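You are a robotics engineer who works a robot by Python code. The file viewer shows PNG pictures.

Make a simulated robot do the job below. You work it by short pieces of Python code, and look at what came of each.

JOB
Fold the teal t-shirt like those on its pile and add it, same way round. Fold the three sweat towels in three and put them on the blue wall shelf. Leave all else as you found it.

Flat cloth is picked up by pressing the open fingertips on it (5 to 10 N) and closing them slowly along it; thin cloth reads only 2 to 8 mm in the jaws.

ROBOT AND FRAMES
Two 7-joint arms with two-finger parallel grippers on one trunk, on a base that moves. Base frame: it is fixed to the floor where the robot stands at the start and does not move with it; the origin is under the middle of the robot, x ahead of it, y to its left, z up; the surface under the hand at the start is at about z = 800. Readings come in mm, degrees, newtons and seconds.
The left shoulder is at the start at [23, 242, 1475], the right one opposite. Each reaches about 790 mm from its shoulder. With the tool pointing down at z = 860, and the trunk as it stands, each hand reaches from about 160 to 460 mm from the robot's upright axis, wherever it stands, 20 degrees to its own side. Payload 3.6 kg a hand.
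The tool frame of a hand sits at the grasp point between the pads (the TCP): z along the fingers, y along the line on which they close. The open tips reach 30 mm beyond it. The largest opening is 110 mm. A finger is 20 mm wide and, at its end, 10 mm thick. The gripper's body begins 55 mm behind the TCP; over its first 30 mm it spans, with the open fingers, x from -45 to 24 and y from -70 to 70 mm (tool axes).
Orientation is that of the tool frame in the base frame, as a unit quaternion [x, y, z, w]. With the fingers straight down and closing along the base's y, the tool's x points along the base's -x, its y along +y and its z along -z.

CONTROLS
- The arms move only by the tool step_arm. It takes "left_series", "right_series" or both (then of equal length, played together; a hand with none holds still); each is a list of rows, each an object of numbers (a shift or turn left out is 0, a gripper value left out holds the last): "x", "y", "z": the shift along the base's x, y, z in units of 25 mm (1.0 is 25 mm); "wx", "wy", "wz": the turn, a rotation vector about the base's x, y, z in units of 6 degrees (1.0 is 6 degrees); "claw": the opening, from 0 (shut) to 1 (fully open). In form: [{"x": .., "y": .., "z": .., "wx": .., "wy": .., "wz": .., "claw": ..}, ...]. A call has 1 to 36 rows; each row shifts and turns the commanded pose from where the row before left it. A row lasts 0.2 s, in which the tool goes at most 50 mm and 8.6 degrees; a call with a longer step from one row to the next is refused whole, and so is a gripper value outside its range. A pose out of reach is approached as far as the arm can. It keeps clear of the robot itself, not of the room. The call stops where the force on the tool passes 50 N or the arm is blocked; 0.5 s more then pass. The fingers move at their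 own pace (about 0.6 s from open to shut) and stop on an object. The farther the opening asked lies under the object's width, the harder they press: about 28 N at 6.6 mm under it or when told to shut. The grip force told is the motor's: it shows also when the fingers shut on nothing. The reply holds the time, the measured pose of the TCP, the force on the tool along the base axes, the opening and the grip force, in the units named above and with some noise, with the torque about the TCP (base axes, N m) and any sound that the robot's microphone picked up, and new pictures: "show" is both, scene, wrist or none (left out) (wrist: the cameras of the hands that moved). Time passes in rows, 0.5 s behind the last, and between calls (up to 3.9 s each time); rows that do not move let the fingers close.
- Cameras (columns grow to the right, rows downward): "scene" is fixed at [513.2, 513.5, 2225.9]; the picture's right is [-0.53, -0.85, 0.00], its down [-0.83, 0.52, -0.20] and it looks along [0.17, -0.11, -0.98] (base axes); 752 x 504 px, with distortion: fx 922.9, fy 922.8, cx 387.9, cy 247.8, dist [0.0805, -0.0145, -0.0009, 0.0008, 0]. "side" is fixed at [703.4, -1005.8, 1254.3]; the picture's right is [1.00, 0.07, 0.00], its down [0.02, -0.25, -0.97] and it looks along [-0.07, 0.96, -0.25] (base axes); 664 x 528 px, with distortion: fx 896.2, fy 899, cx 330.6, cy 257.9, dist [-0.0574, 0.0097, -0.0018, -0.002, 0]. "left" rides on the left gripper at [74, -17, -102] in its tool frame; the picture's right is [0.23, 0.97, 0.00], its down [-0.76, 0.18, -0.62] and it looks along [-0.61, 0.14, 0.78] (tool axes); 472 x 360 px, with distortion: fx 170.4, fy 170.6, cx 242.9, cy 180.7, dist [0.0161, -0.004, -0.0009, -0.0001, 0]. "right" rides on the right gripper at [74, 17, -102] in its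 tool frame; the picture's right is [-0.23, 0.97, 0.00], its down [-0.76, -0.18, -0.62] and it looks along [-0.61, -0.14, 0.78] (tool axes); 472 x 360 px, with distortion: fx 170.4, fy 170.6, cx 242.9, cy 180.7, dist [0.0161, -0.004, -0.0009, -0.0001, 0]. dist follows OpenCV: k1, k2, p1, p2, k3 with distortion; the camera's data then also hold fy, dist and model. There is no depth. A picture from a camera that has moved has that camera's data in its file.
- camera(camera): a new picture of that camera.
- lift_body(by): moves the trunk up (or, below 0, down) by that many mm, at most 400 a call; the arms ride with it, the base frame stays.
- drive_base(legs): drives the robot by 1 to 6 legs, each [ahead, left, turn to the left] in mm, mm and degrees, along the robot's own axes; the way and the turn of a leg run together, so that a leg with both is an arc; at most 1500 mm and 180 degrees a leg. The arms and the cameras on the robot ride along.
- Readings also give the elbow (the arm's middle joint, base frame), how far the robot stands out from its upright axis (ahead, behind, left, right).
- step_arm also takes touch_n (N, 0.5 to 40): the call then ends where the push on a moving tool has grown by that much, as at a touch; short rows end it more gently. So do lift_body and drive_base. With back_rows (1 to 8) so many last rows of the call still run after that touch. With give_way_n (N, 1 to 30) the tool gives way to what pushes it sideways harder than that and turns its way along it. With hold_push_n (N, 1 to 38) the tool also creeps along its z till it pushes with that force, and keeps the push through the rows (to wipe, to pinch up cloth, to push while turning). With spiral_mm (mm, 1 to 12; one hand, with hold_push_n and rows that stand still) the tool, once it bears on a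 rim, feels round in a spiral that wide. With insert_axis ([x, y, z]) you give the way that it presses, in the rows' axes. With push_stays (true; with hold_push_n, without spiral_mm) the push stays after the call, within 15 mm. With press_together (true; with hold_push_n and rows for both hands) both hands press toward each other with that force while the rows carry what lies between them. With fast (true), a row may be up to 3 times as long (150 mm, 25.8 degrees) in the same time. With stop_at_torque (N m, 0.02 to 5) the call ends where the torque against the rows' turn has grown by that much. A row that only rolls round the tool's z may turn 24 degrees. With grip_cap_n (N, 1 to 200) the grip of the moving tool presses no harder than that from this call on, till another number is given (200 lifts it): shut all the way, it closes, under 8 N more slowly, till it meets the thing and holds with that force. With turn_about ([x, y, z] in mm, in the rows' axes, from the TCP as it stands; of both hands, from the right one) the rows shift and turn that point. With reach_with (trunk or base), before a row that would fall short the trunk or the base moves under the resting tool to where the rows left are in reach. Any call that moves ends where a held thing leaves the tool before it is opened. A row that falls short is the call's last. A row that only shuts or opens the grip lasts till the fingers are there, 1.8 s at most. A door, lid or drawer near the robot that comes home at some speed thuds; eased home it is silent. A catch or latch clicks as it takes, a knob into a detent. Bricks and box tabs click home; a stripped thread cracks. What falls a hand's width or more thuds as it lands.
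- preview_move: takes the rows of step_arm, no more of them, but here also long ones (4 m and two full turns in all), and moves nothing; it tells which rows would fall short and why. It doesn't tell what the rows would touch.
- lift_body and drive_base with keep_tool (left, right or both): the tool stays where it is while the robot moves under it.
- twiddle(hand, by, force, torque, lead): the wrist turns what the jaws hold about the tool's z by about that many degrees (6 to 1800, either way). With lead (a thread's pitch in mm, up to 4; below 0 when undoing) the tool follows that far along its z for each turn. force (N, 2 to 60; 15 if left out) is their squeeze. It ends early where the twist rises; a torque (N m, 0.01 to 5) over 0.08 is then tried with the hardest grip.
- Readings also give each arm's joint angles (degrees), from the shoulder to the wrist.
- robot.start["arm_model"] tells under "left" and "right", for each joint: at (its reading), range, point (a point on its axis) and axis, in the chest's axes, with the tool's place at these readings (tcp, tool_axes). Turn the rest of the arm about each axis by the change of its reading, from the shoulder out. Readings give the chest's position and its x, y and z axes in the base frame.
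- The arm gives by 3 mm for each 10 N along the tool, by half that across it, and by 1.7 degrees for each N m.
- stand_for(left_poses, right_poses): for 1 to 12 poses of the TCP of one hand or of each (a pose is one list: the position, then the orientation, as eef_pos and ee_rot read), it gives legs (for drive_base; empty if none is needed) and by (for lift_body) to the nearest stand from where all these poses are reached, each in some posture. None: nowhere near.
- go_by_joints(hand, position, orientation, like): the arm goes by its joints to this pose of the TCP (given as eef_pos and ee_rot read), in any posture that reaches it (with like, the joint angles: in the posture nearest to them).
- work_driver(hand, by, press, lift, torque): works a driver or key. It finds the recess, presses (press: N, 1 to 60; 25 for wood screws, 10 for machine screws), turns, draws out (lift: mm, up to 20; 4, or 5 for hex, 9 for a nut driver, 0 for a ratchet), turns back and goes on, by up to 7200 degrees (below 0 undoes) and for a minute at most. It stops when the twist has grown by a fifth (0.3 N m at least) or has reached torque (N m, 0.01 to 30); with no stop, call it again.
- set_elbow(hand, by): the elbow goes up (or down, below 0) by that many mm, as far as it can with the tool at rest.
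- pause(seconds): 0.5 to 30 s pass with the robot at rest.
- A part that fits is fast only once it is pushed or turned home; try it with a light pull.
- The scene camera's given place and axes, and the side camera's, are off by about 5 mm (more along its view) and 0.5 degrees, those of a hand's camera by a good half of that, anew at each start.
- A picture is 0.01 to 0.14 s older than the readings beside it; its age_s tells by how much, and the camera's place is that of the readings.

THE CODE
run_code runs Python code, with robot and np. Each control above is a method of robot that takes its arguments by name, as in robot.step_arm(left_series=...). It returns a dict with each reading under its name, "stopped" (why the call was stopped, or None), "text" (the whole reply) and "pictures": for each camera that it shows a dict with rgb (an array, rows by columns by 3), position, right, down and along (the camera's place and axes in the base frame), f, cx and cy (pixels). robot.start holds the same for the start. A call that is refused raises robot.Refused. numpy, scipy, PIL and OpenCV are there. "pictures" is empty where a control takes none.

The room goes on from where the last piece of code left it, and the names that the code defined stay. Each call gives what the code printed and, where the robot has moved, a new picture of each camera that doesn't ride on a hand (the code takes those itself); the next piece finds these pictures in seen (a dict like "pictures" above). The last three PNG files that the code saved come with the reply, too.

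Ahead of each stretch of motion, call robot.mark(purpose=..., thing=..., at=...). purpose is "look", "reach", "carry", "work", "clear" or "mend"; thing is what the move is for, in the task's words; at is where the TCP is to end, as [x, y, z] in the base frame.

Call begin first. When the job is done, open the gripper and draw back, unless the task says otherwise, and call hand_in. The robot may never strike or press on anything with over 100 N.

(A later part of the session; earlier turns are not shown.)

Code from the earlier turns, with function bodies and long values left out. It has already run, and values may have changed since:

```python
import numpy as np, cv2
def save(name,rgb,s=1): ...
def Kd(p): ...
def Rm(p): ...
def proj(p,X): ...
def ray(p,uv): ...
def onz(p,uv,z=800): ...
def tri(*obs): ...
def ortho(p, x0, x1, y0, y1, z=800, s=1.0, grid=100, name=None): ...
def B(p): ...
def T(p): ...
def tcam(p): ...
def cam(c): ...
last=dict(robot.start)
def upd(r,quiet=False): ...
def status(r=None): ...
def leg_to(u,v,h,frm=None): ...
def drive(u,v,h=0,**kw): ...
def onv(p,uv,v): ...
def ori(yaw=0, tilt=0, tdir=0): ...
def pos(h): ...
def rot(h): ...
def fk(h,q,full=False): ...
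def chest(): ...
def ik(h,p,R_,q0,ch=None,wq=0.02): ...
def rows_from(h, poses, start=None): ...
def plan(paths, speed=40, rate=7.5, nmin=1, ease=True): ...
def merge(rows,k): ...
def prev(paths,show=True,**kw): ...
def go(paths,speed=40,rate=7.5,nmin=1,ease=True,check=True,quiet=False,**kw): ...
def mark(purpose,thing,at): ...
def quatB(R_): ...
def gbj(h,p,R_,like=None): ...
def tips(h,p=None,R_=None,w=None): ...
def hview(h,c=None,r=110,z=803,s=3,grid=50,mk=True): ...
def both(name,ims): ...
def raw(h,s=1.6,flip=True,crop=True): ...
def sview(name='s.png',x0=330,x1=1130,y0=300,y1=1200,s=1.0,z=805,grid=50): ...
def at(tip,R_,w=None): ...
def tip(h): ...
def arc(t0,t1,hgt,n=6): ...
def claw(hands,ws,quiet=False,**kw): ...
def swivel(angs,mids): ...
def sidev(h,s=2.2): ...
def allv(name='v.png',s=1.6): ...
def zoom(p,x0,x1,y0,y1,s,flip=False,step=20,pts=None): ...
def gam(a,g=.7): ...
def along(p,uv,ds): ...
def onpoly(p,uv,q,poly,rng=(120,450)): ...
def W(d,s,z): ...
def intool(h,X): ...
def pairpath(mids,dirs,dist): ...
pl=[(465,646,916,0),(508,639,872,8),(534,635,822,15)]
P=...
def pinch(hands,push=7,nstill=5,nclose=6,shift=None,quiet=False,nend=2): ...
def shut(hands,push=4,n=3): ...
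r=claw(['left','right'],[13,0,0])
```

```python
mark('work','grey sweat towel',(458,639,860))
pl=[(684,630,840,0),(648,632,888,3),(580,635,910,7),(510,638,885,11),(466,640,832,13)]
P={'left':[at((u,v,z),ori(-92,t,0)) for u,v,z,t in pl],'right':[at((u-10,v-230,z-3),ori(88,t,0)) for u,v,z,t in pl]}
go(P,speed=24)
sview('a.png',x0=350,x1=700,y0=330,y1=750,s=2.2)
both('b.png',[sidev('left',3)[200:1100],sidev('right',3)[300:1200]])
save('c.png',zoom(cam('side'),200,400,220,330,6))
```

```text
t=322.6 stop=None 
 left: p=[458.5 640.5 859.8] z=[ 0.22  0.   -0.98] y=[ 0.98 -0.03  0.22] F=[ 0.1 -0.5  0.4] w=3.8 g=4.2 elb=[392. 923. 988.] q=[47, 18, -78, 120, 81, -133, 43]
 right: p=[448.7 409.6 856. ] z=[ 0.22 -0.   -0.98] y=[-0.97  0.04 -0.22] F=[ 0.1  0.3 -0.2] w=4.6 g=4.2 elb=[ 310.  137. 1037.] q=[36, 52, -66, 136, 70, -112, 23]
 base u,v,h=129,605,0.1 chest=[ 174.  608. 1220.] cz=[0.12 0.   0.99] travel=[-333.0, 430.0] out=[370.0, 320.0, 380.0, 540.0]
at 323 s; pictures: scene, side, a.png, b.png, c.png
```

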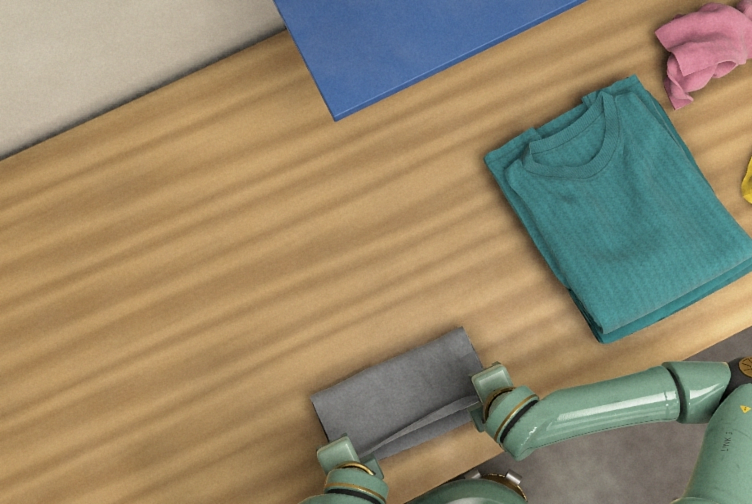

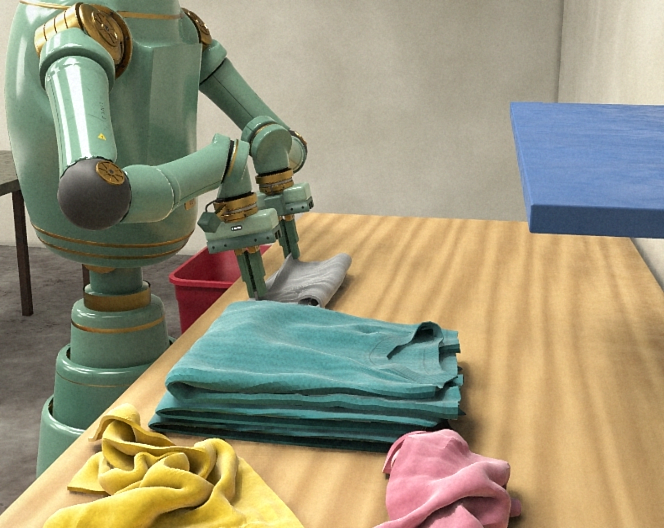

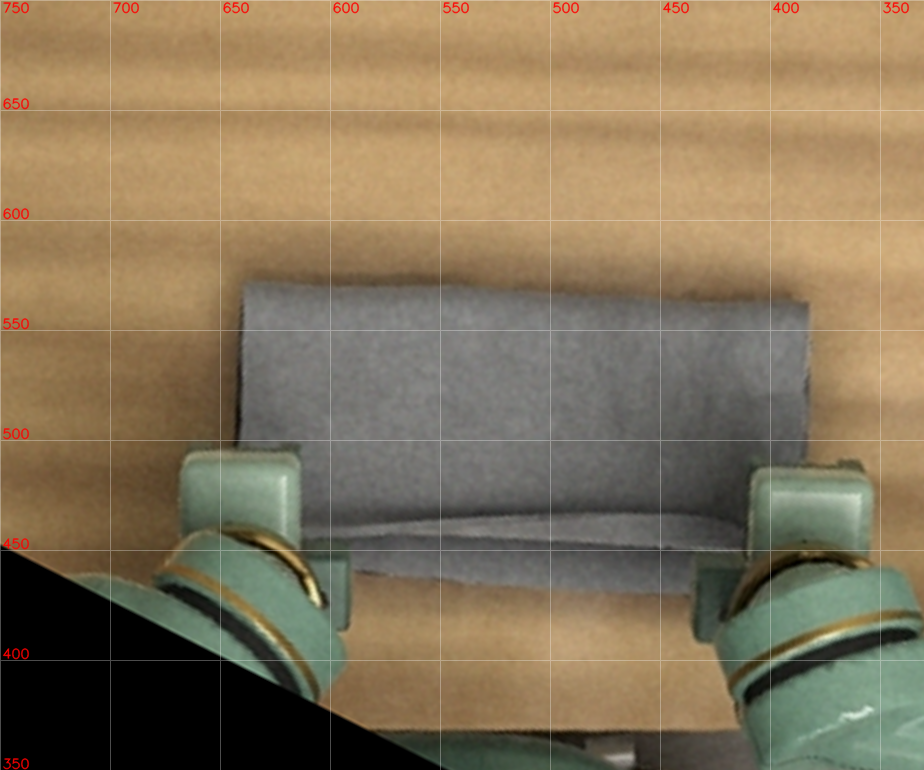

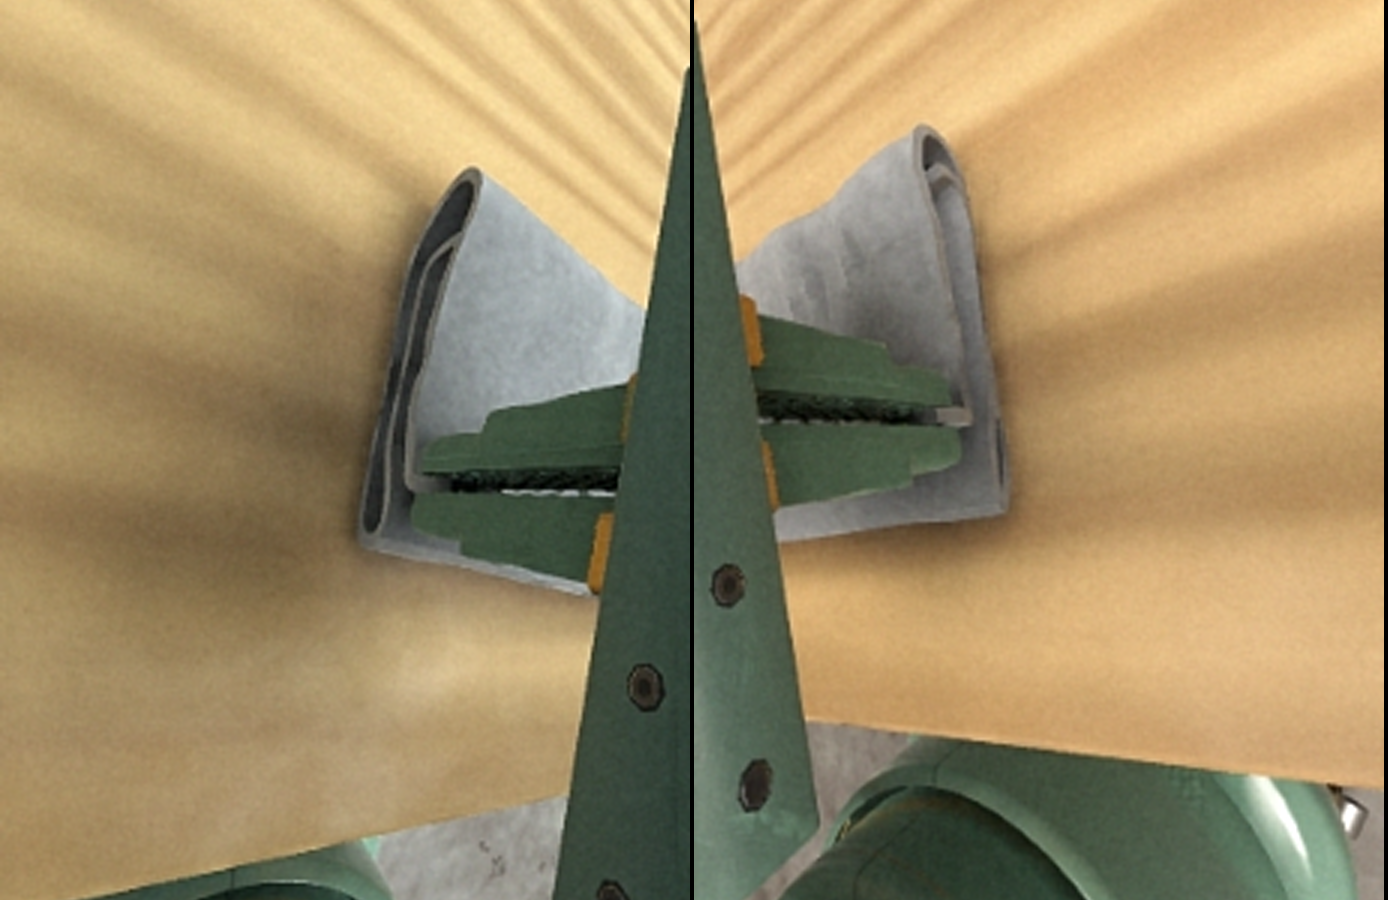

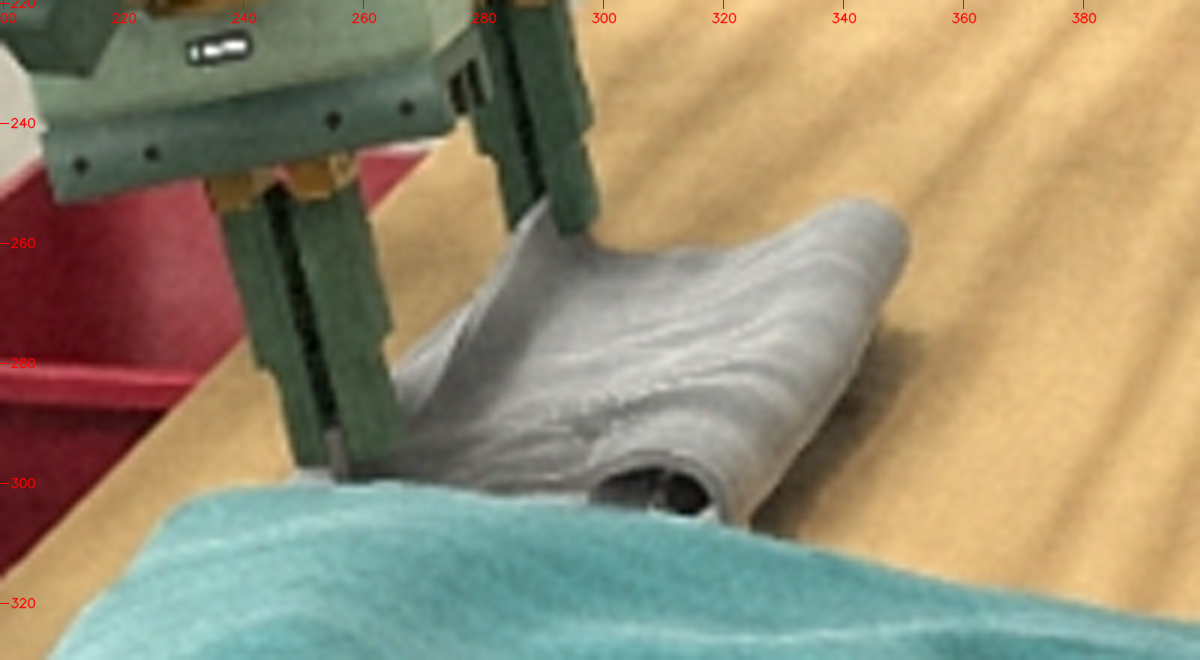

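```python
mark('reach','folded grey sweat towel',(459,634,842))
RL=ori(-93,0,0); RR=ori(87,0,0)
go({'left':[at((465,639,829),ori(-92,9,0),18),at((459,634,826),RL,45)],'right':[at((453,410,826),ori(88,9,0),18),at((446,414,823),RR,45)]},speed=10,rate=4,nmin=5)
sview('a.png',x0=350,x1=700,y0=330,y1=750,s=2.2)
both('b.png',[sidev('left',3)[200:1000],sidev('right',3)[300:1100]])
both('c.png',[hview('left',c=(490,630),r=90,s=4,z=812),hview('right',c=(490,420),r=90,s=4,z=812)])
```

```text
t=324.1 stop=None 
 left: p=[459.8 633.3 855.6] z=[ 0.01  0.01 -1.  ] y=[ 1.   -0.05  0.01] F=[ 0.6 -0.2  0.6] w=45.4 g=0.0 elb=[405. 913. 997.] q=[50, 16, -75, 112, 94, -131, 38]
 right: p=[446.9 414.1 853.2] z=[ 0. -0. -1.] y=[-1.    0.05 -0.  ] F=[ 0.  -0.2  0.2] w=45.6 g=0.0 elb=[ 333.  148. 1040.] q=[42, 49, -66, 130, 89, -116, 23]
 base u,v,h=129,605,0.1 chest=[ 174.  608. 1220.] cz=[0.12 0.   0.99] travel=[-333.0, 430.0] out=[390.0, 320.0, 360.0, 530.0]
at 324 s; pictures: scene, side, a.png, b.png, c.png
```

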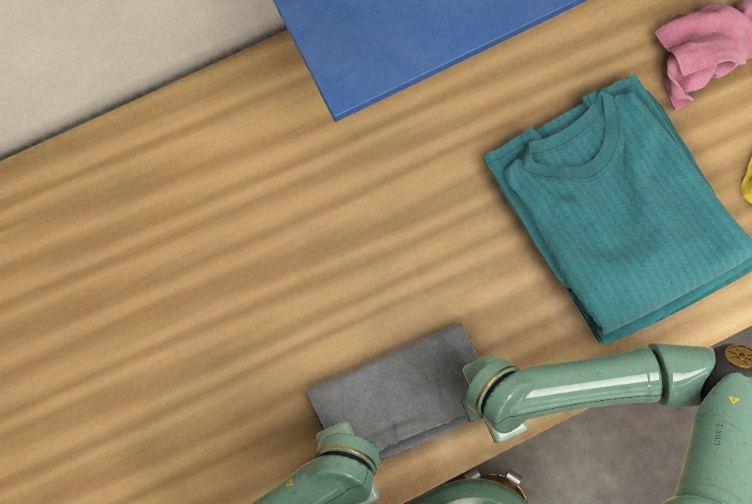

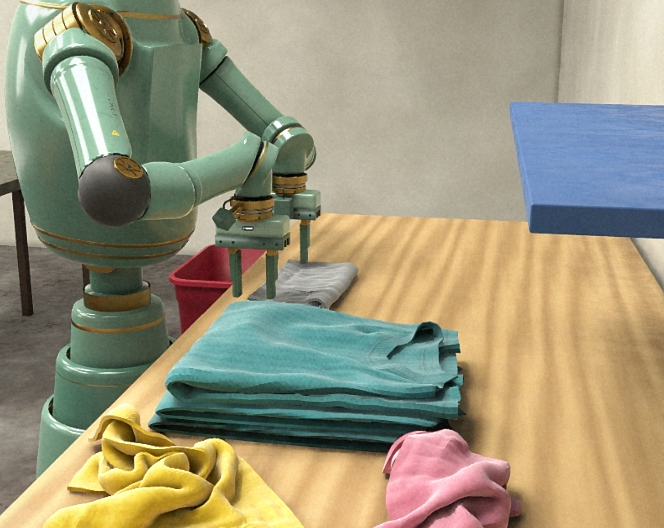

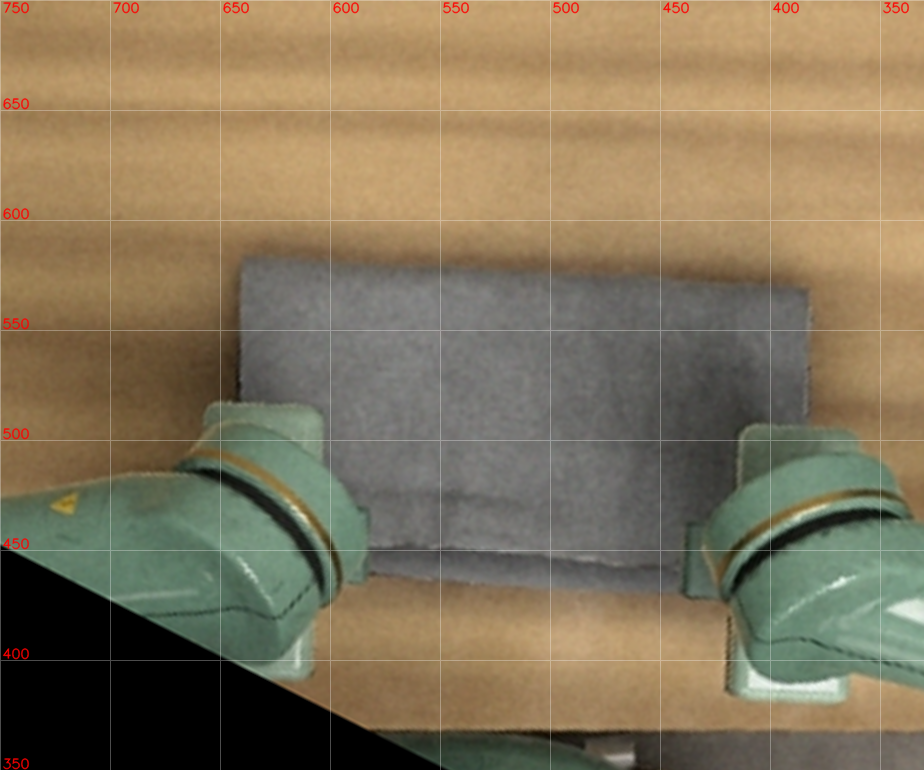

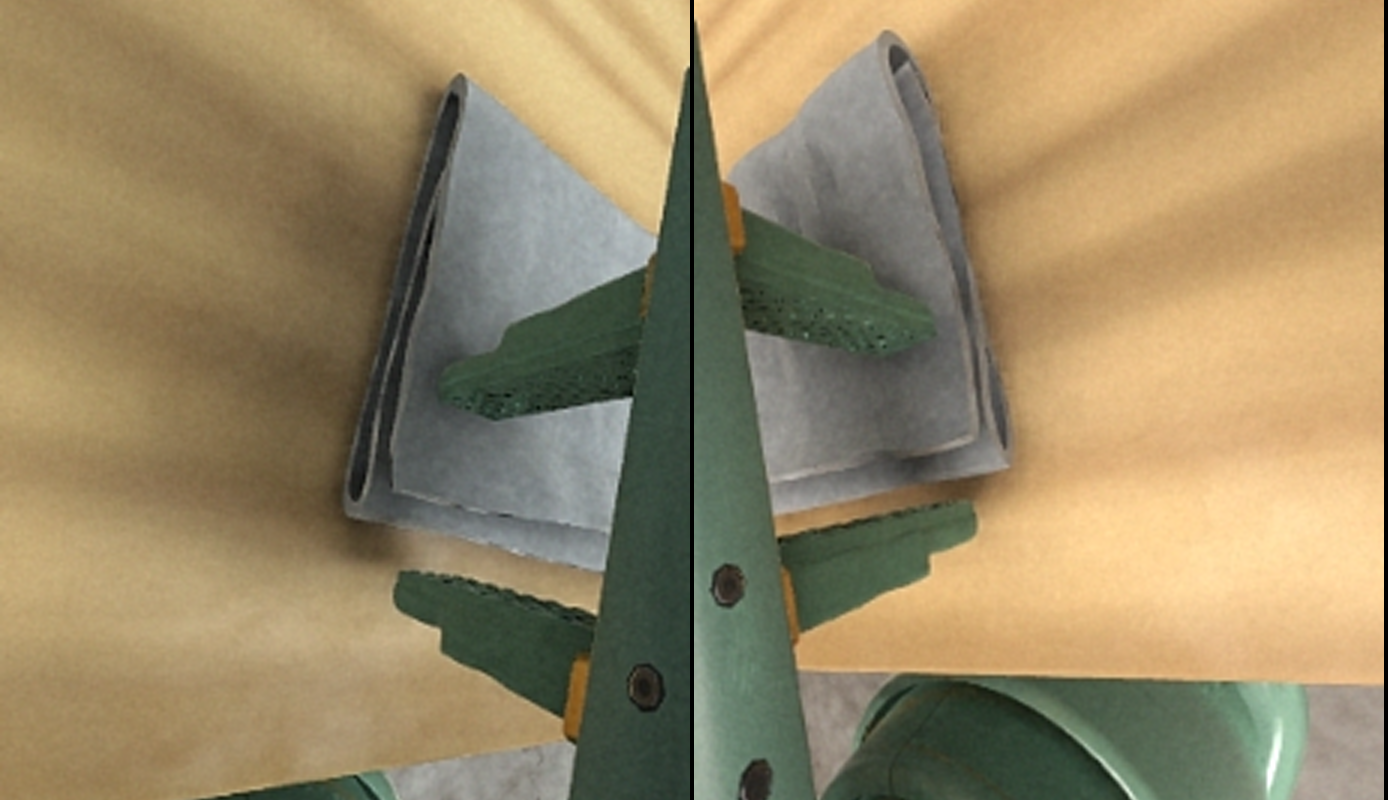

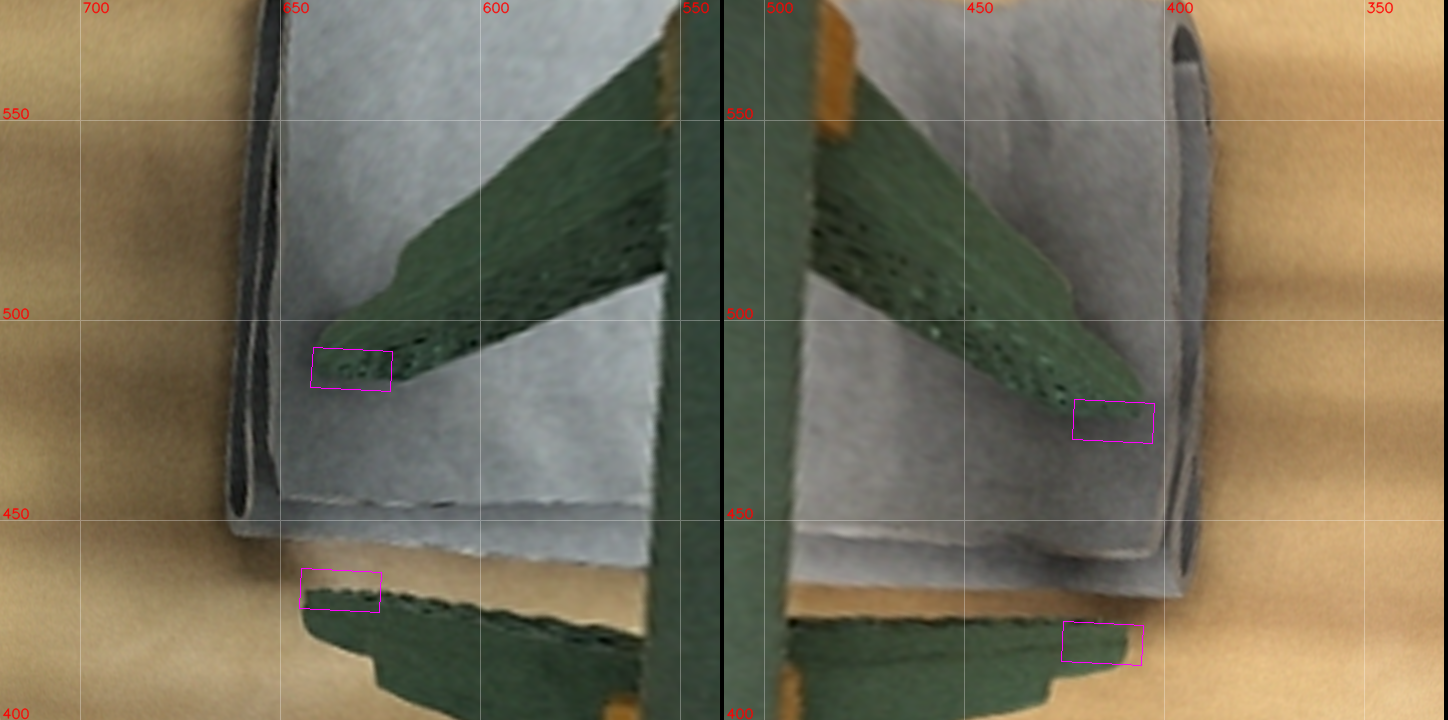

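```python
def pinch(hands,push=7,nstill=5,nclose=5,shift=None,quiet=False,nend=1,wlast=15):
    ser={}
    for h in hands:
        w0=last[h+'_grip_width']
        ws=list(np.linspace(w0,wlast,nclose)[1:])+[0]
        rows=[dict() for _ in range(nstill)]; wp=w0
        for w in ws:
            d=B(shift[h])/25*(wp-w)/w0 if shift and h in shift else np.zeros(3); wp=w
            rows.append(dict(x=float(d[0]),y=float(d[1]),z=float(d[2]),claw=float(w/110)))
        rows+=[dict(claw=0.0) for _ in range(nend)]
        for r in rows: r.setdefault('x',0.0)
        ser[h+'_series']=rows
    return upd(robot.step_arm(**ser,hold_push_n=push),quiet)
go({'left':[at((459,634,817),RL)],'right':[at((446,414,814),RR)]},speed=10,quiet=True)
r=pinch(['left','right'],push=5,nstill=4,nclose=5)
both('b.png',[sidev('left',3)[200:1000],sidev('right',3)[300:1100]])
both('c.png',[zoom(cam('left'),180,280,90,170,7,flip=True),zoom(cam('right'),200,300,90,170,7,flip=True)])
sview('a.png',x0=350,x1=700,y0=330,y1=750,s=2.2)
```

```text
t=335.1 stop=None 
 left: p=[457.7 634.1 841.5] z=[-0.   -0.01 -1.  ] y=[ 1.   -0.06 -0.  ] F=[-1.1 -1.3  4.9] w=7.8 g=12.0 elb=[396. 915. 989.] q=[47, 17, -75, 111, 90, -128, 34]
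 right: p=[445.3 414.2 839.2] z=[ 0.01  0.   -1.  ] y=[-1.    0.05 -0.01] F=[1.1 1.5 5.5] w=7.3 g=20.0 elb=[ 327.  149. 1035.] q=[39, 49, -67, 128, 85, -113, 21]
 base u,v,h=129,605,0.1 chest=[ 173.  608. 1220.] cz=[0.12 0.   0.99] travel=[-333.0, 430.0] out=[390.0, 320.0, 370.0, 530.0]
at 335 s; pictures: scene, side, b.png, c.png, a.png
```

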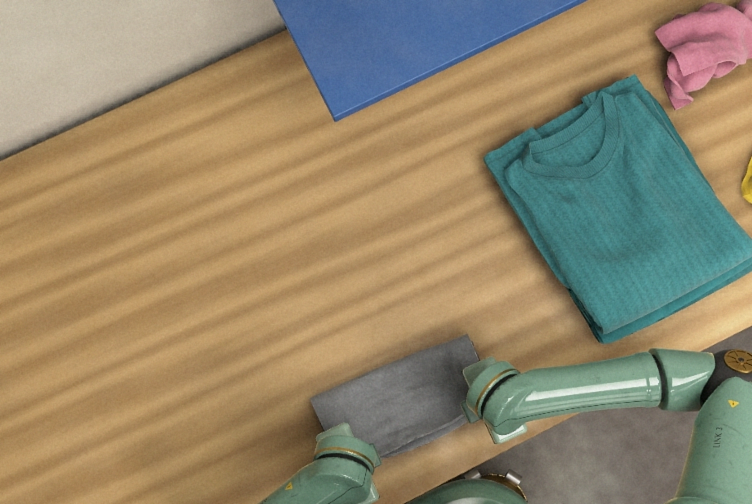

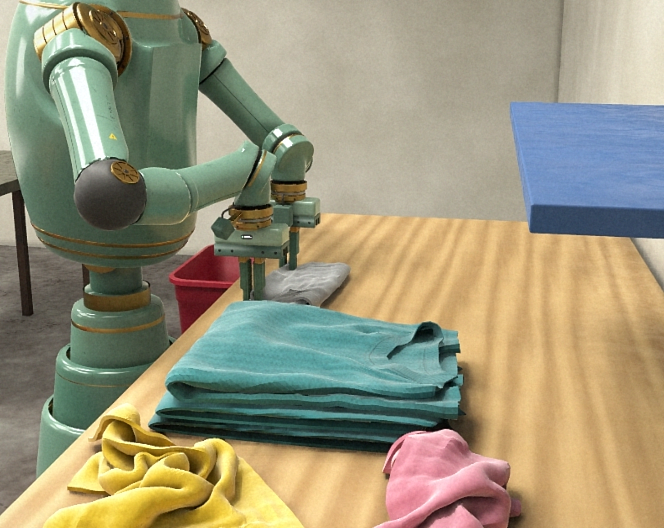

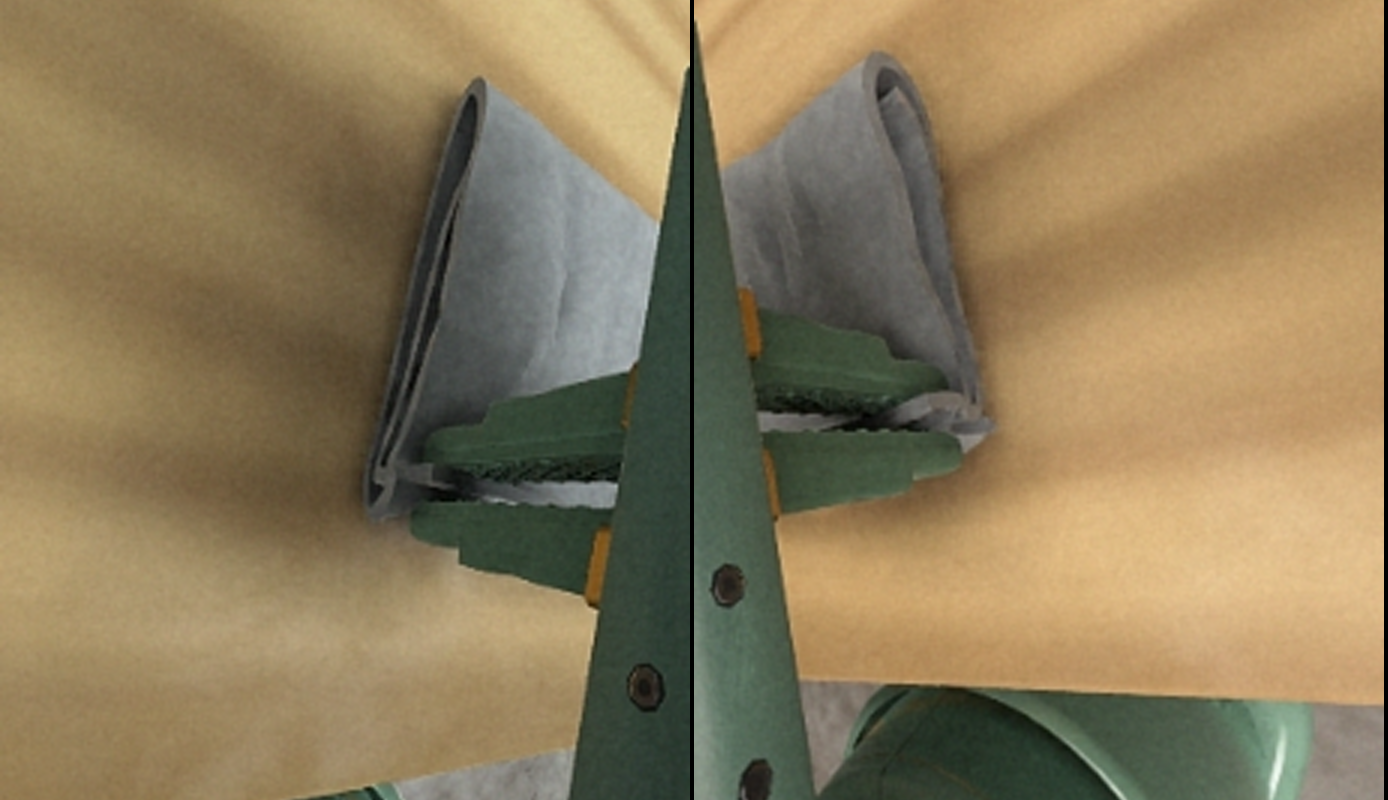

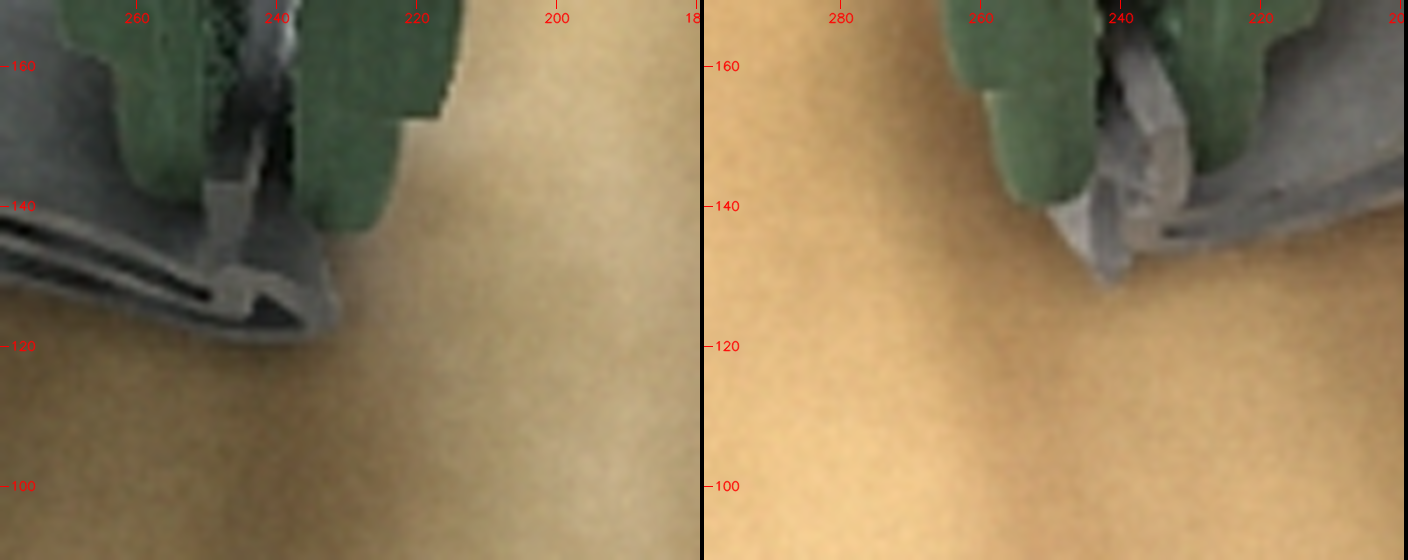

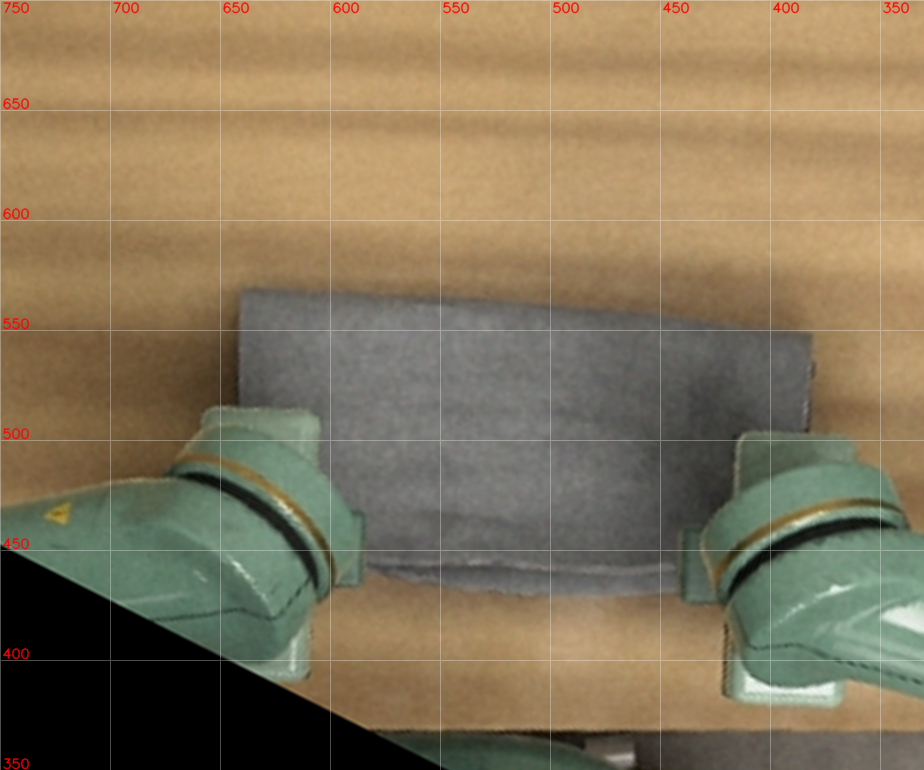

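```python
mark('carry','folded grey sweat towel',(900,300,1180))
P={'left':[at((462,634,835),RL),at((490,634,900),ori(-92,8,0)),at((540,634,975),ori(-90,20,0))],'right':[at((450,414,833),RR),at((483,414,898),ori(88,8,0)),at((540,414,973),ori(90,20,0))]}
go(P,speed=22)
both('b.png',[raw('left',2,crop=False),raw('right',2,crop=False)])
save('c.png',zoom(cam('side'),220,420,130,330,5))
```

```text
t=337.5 stop=None 
 left: p=[ 530.7  634.4 1001.6] z=[ 0.35  0.   -0.94] y=[ 0.94 -0.    0.35] F=[-0.5 -0.6  0.3] w=6.8 g=9.1 elb=[ 477.  913. 1104.] q=[74, 16, -76, 120, 107, -140, 56]
 right: p=[529.5 414.  999.9] z=[ 0.33 -0.   -0.94] y=[-0.94  0.   -0.33] F=[-0.1  0.3 -0.8] w=7.0 g=19.5 elb=[ 388.  145. 1105.] q=[63, 50, -61, 137, 102, -128, 31]
 base u,v,h=129,605,0.1 chest=[ 174.  608. 1219.] cz=[0.12 0.   0.99] travel=[-333.0, 430.0] out=[430.0, 320.0, 370.0, 540.0]
at 338 s; pictures: scene, side, b.png, c.png
```

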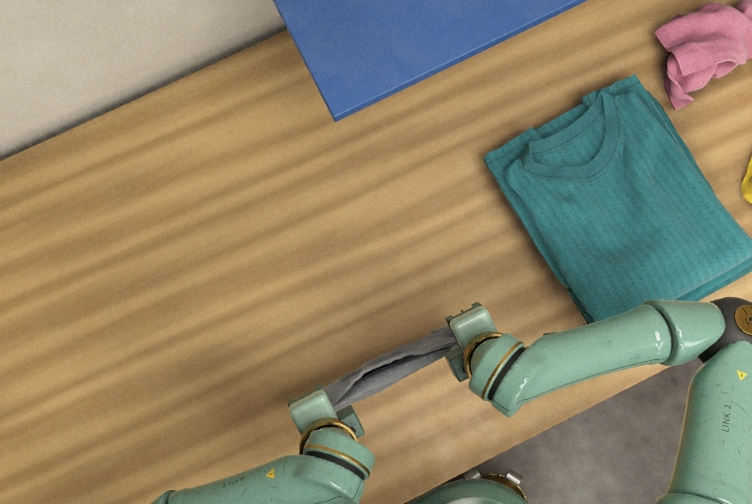

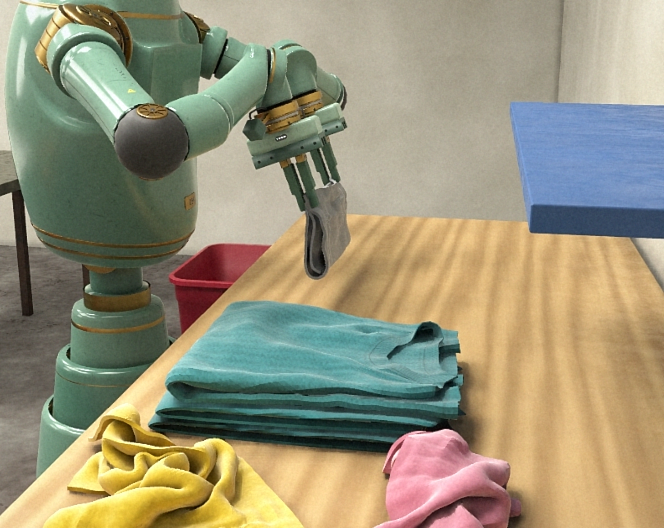

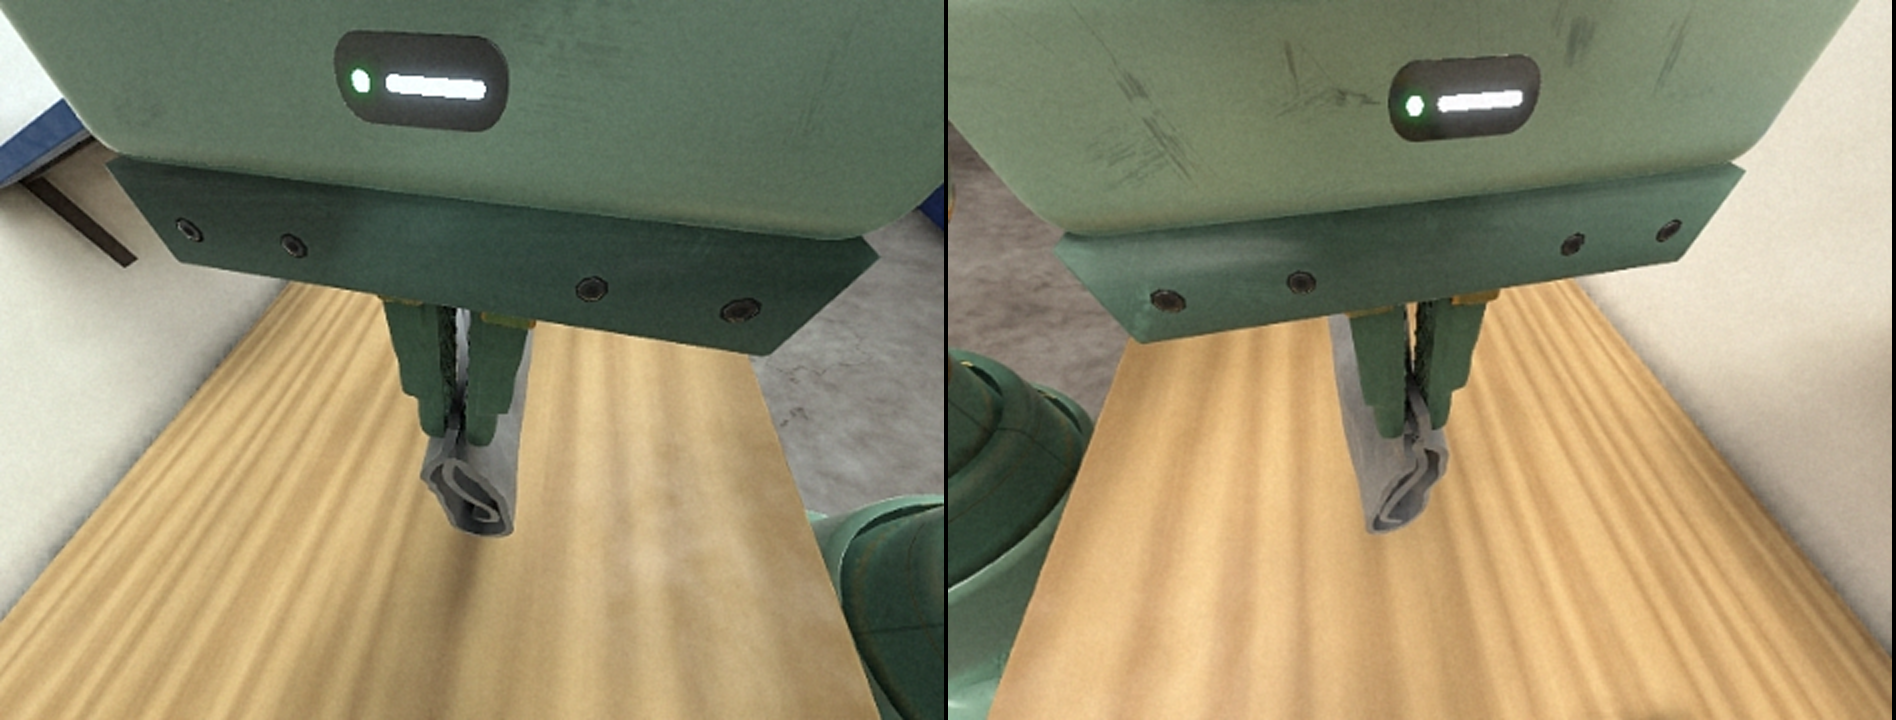

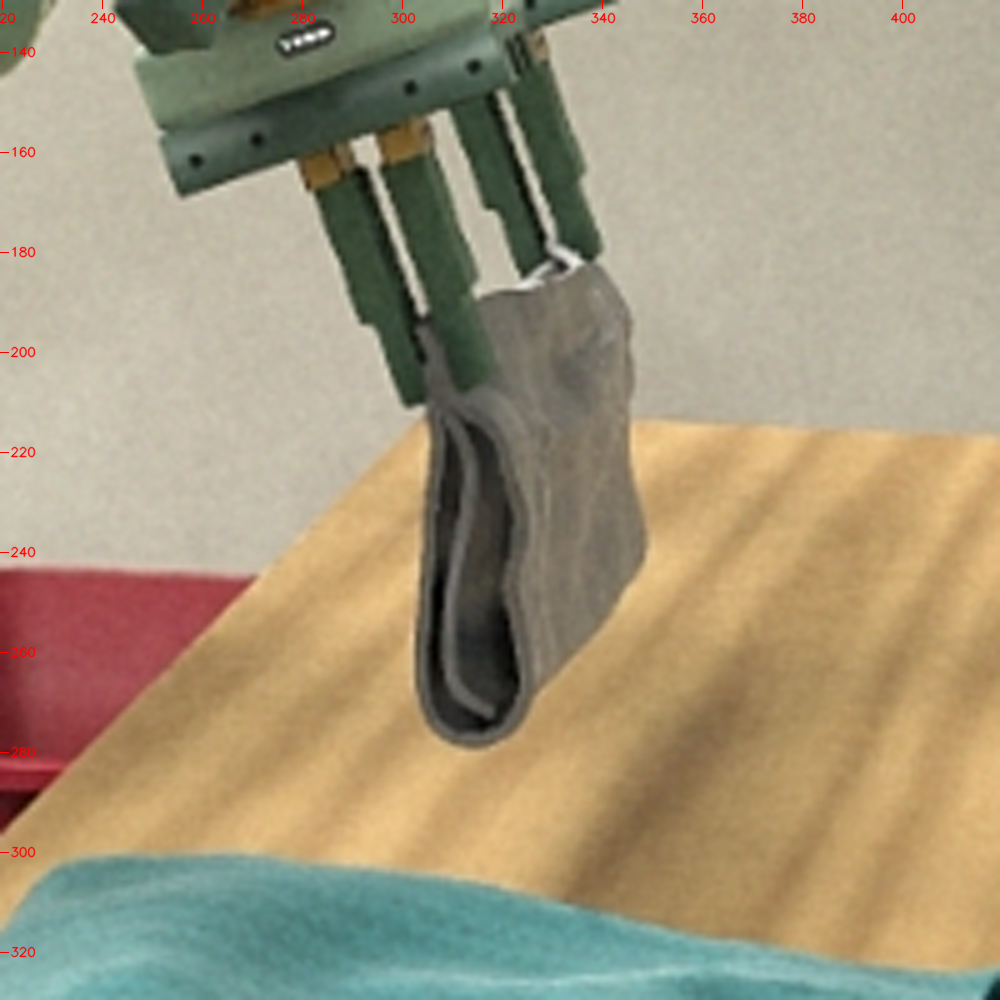

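```python
mark('carry','folded grey sweat towel',(760,400,1330))
upd(robot.lift_body(by=110),True)
P={'left':[at((600,665,1200),ori(-90,40,0)),at((710,715,1305),ori(-90,60,0))],'right':[at((600,445,1198),ori(90,40,0)),at((710,495,1303),ori(90,60,0))]}
go(P,speed=40)
drive(200,280,0)
pl_=cam('left'); pr_=cam('right')
both('b.png',[raw('left',2,crop=False),raw('right',2,crop=False)])
```

```text
t=342.6 stop=None 
 left: p=[ 683.2  715.9 1320.9] z=[ 0.87 -0.   -0.5 ] y=[ 0.5  -0.    0.87] F=[-1.3 -1.   0.5] w=6.5 g=8.9 elb=[ 436.  993. 1399.] q=[107, 32, -91, 112, 75, -98, 22]
 right: p=[ 683.4  494.5 1318.9] z=[ 0.86  0.   -0.5 ] y=[-0.5  -0.   -0.86] F=[-0.1  0.4 -1.8] w=6.8 g=19.1 elb=[ 451.  226. 1331.] q=[92, 32, -72, 113, 73, -111, 18]
 base u,v,h=129,605,0.1 chest=[ 149.  607. 1330.] cz=[0.05 0.   1.  ] travel=[-443.0, 320.0] out=[590.0, 320.0, 440.0, 450.0]
t=345.0 stop=None 
 left: p=[ 755.3  393.2 1321.1] z=[ 0.87 -0.   -0.5 ] y=[0.5  0.   0.87] F=[-1.2 -0.7  0.2] w=6.5 g=8.9 elb=[ 509.  669. 1399.] q=[107, 32, -91, 112, 75, -98, 22]
 right: p=[ 755.1  172.  1318.8] z=[ 0.87 -0.   -0.5 ] y=[-0.5  -0.   -0.87] F=[ 0.   0.9 -1.8] w=6.8 g=18.8 elb=[ 522.  -98. 1331.] q=[91, 32, -72, 113, 73, -111, 18]
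 base u,v,h=203,282,0.3 chest=[ 221.  286. 1330.] cz=[0.05 0.   1.  ] travel=[-443.0, 320.0] out=[590.0, 330.0, 440.0, 450.0]
at 345 s; pictures: scene, side, b.png
```

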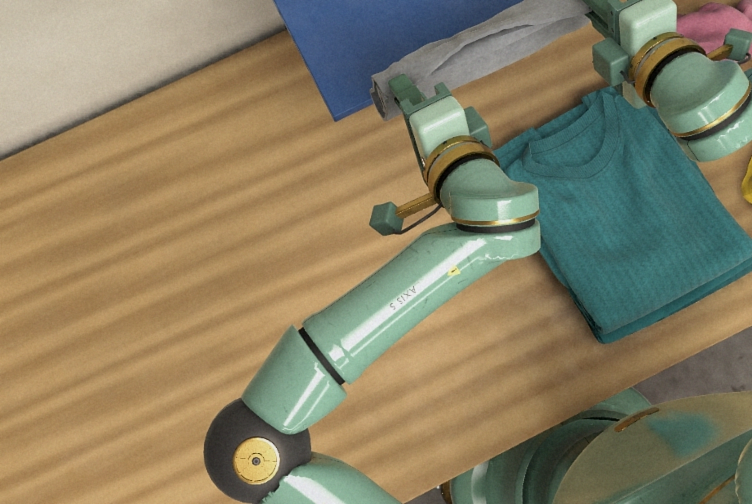

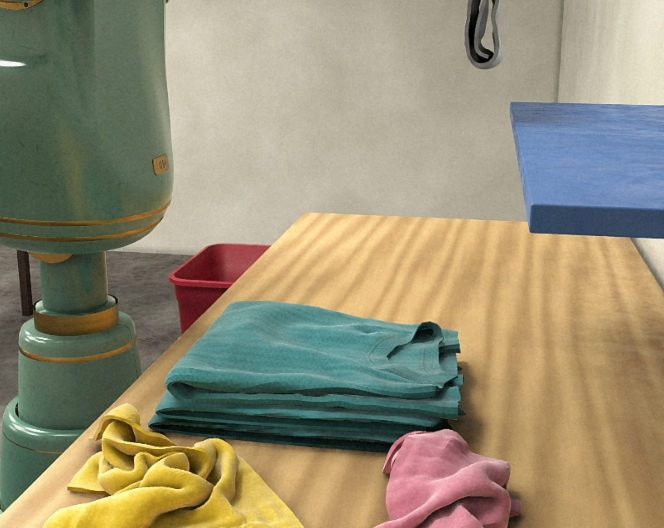

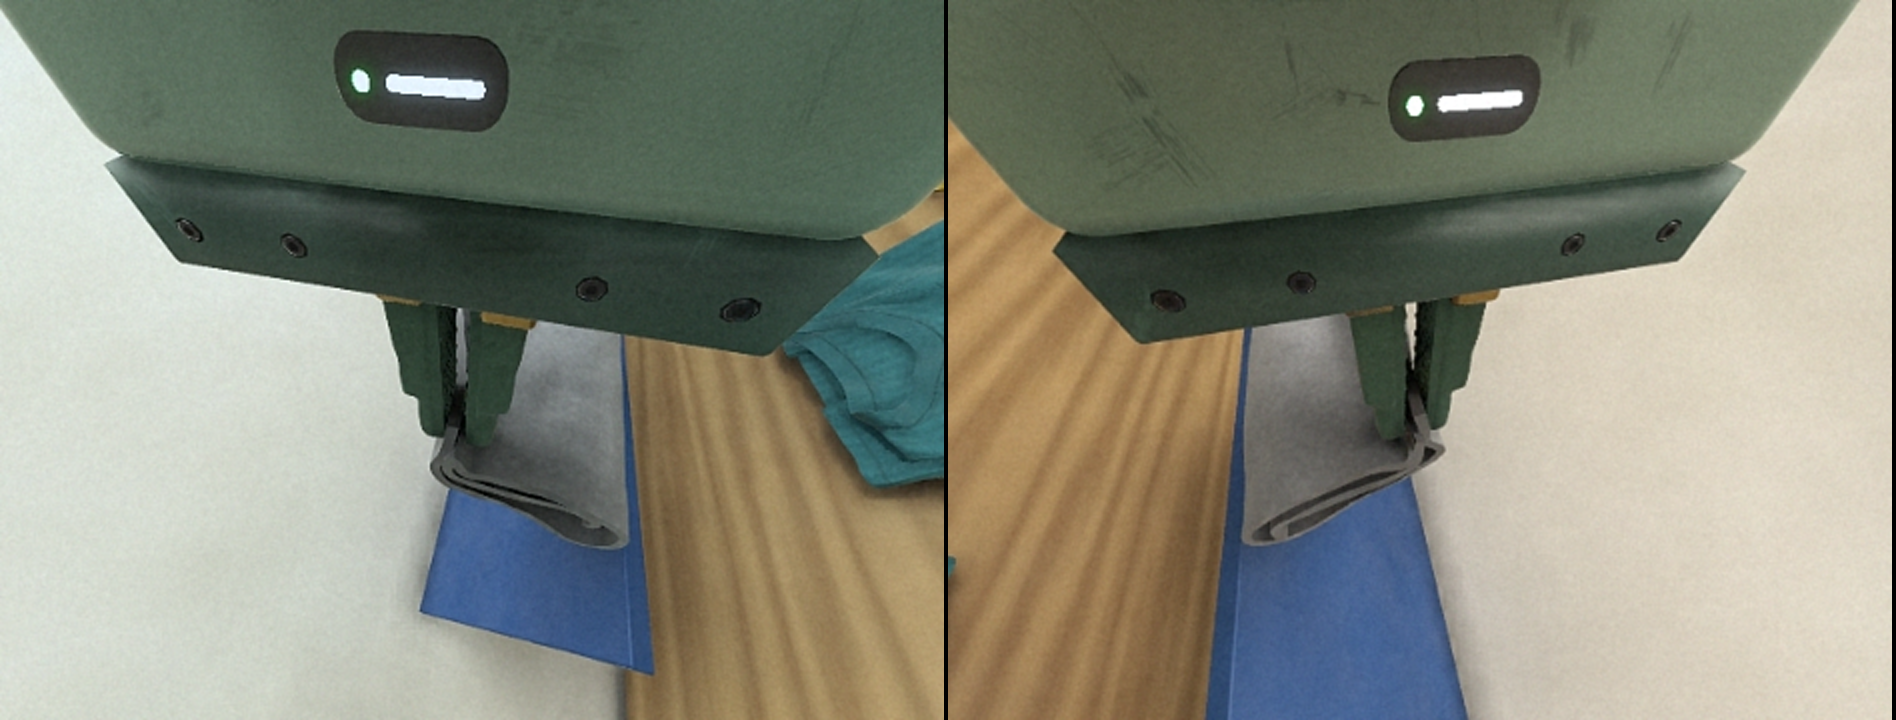

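```python
ps=cam('scene'); pd=cam('side')
both('a.png',[zoom(pd,490,664,90,250,6,step=10)])
both('b.png',[zoom(pl_,140,280,0,130,5,flip=True,step=10),zoom(ps,260,400,0,130,5,step=10)])
print(pd['position'],pd['along'],pd['right'],pd['down'])
```

```text
[ 798.19183372 -932.35990721 1254.3       ] [-0.16588436  0.95296062 -0.2539    ] [0.98517084 0.17145411 0.        ] [ 0.04350803 -0.25004774 -0.9672    ]
at 345 s; pictures: a.png, b.png
```

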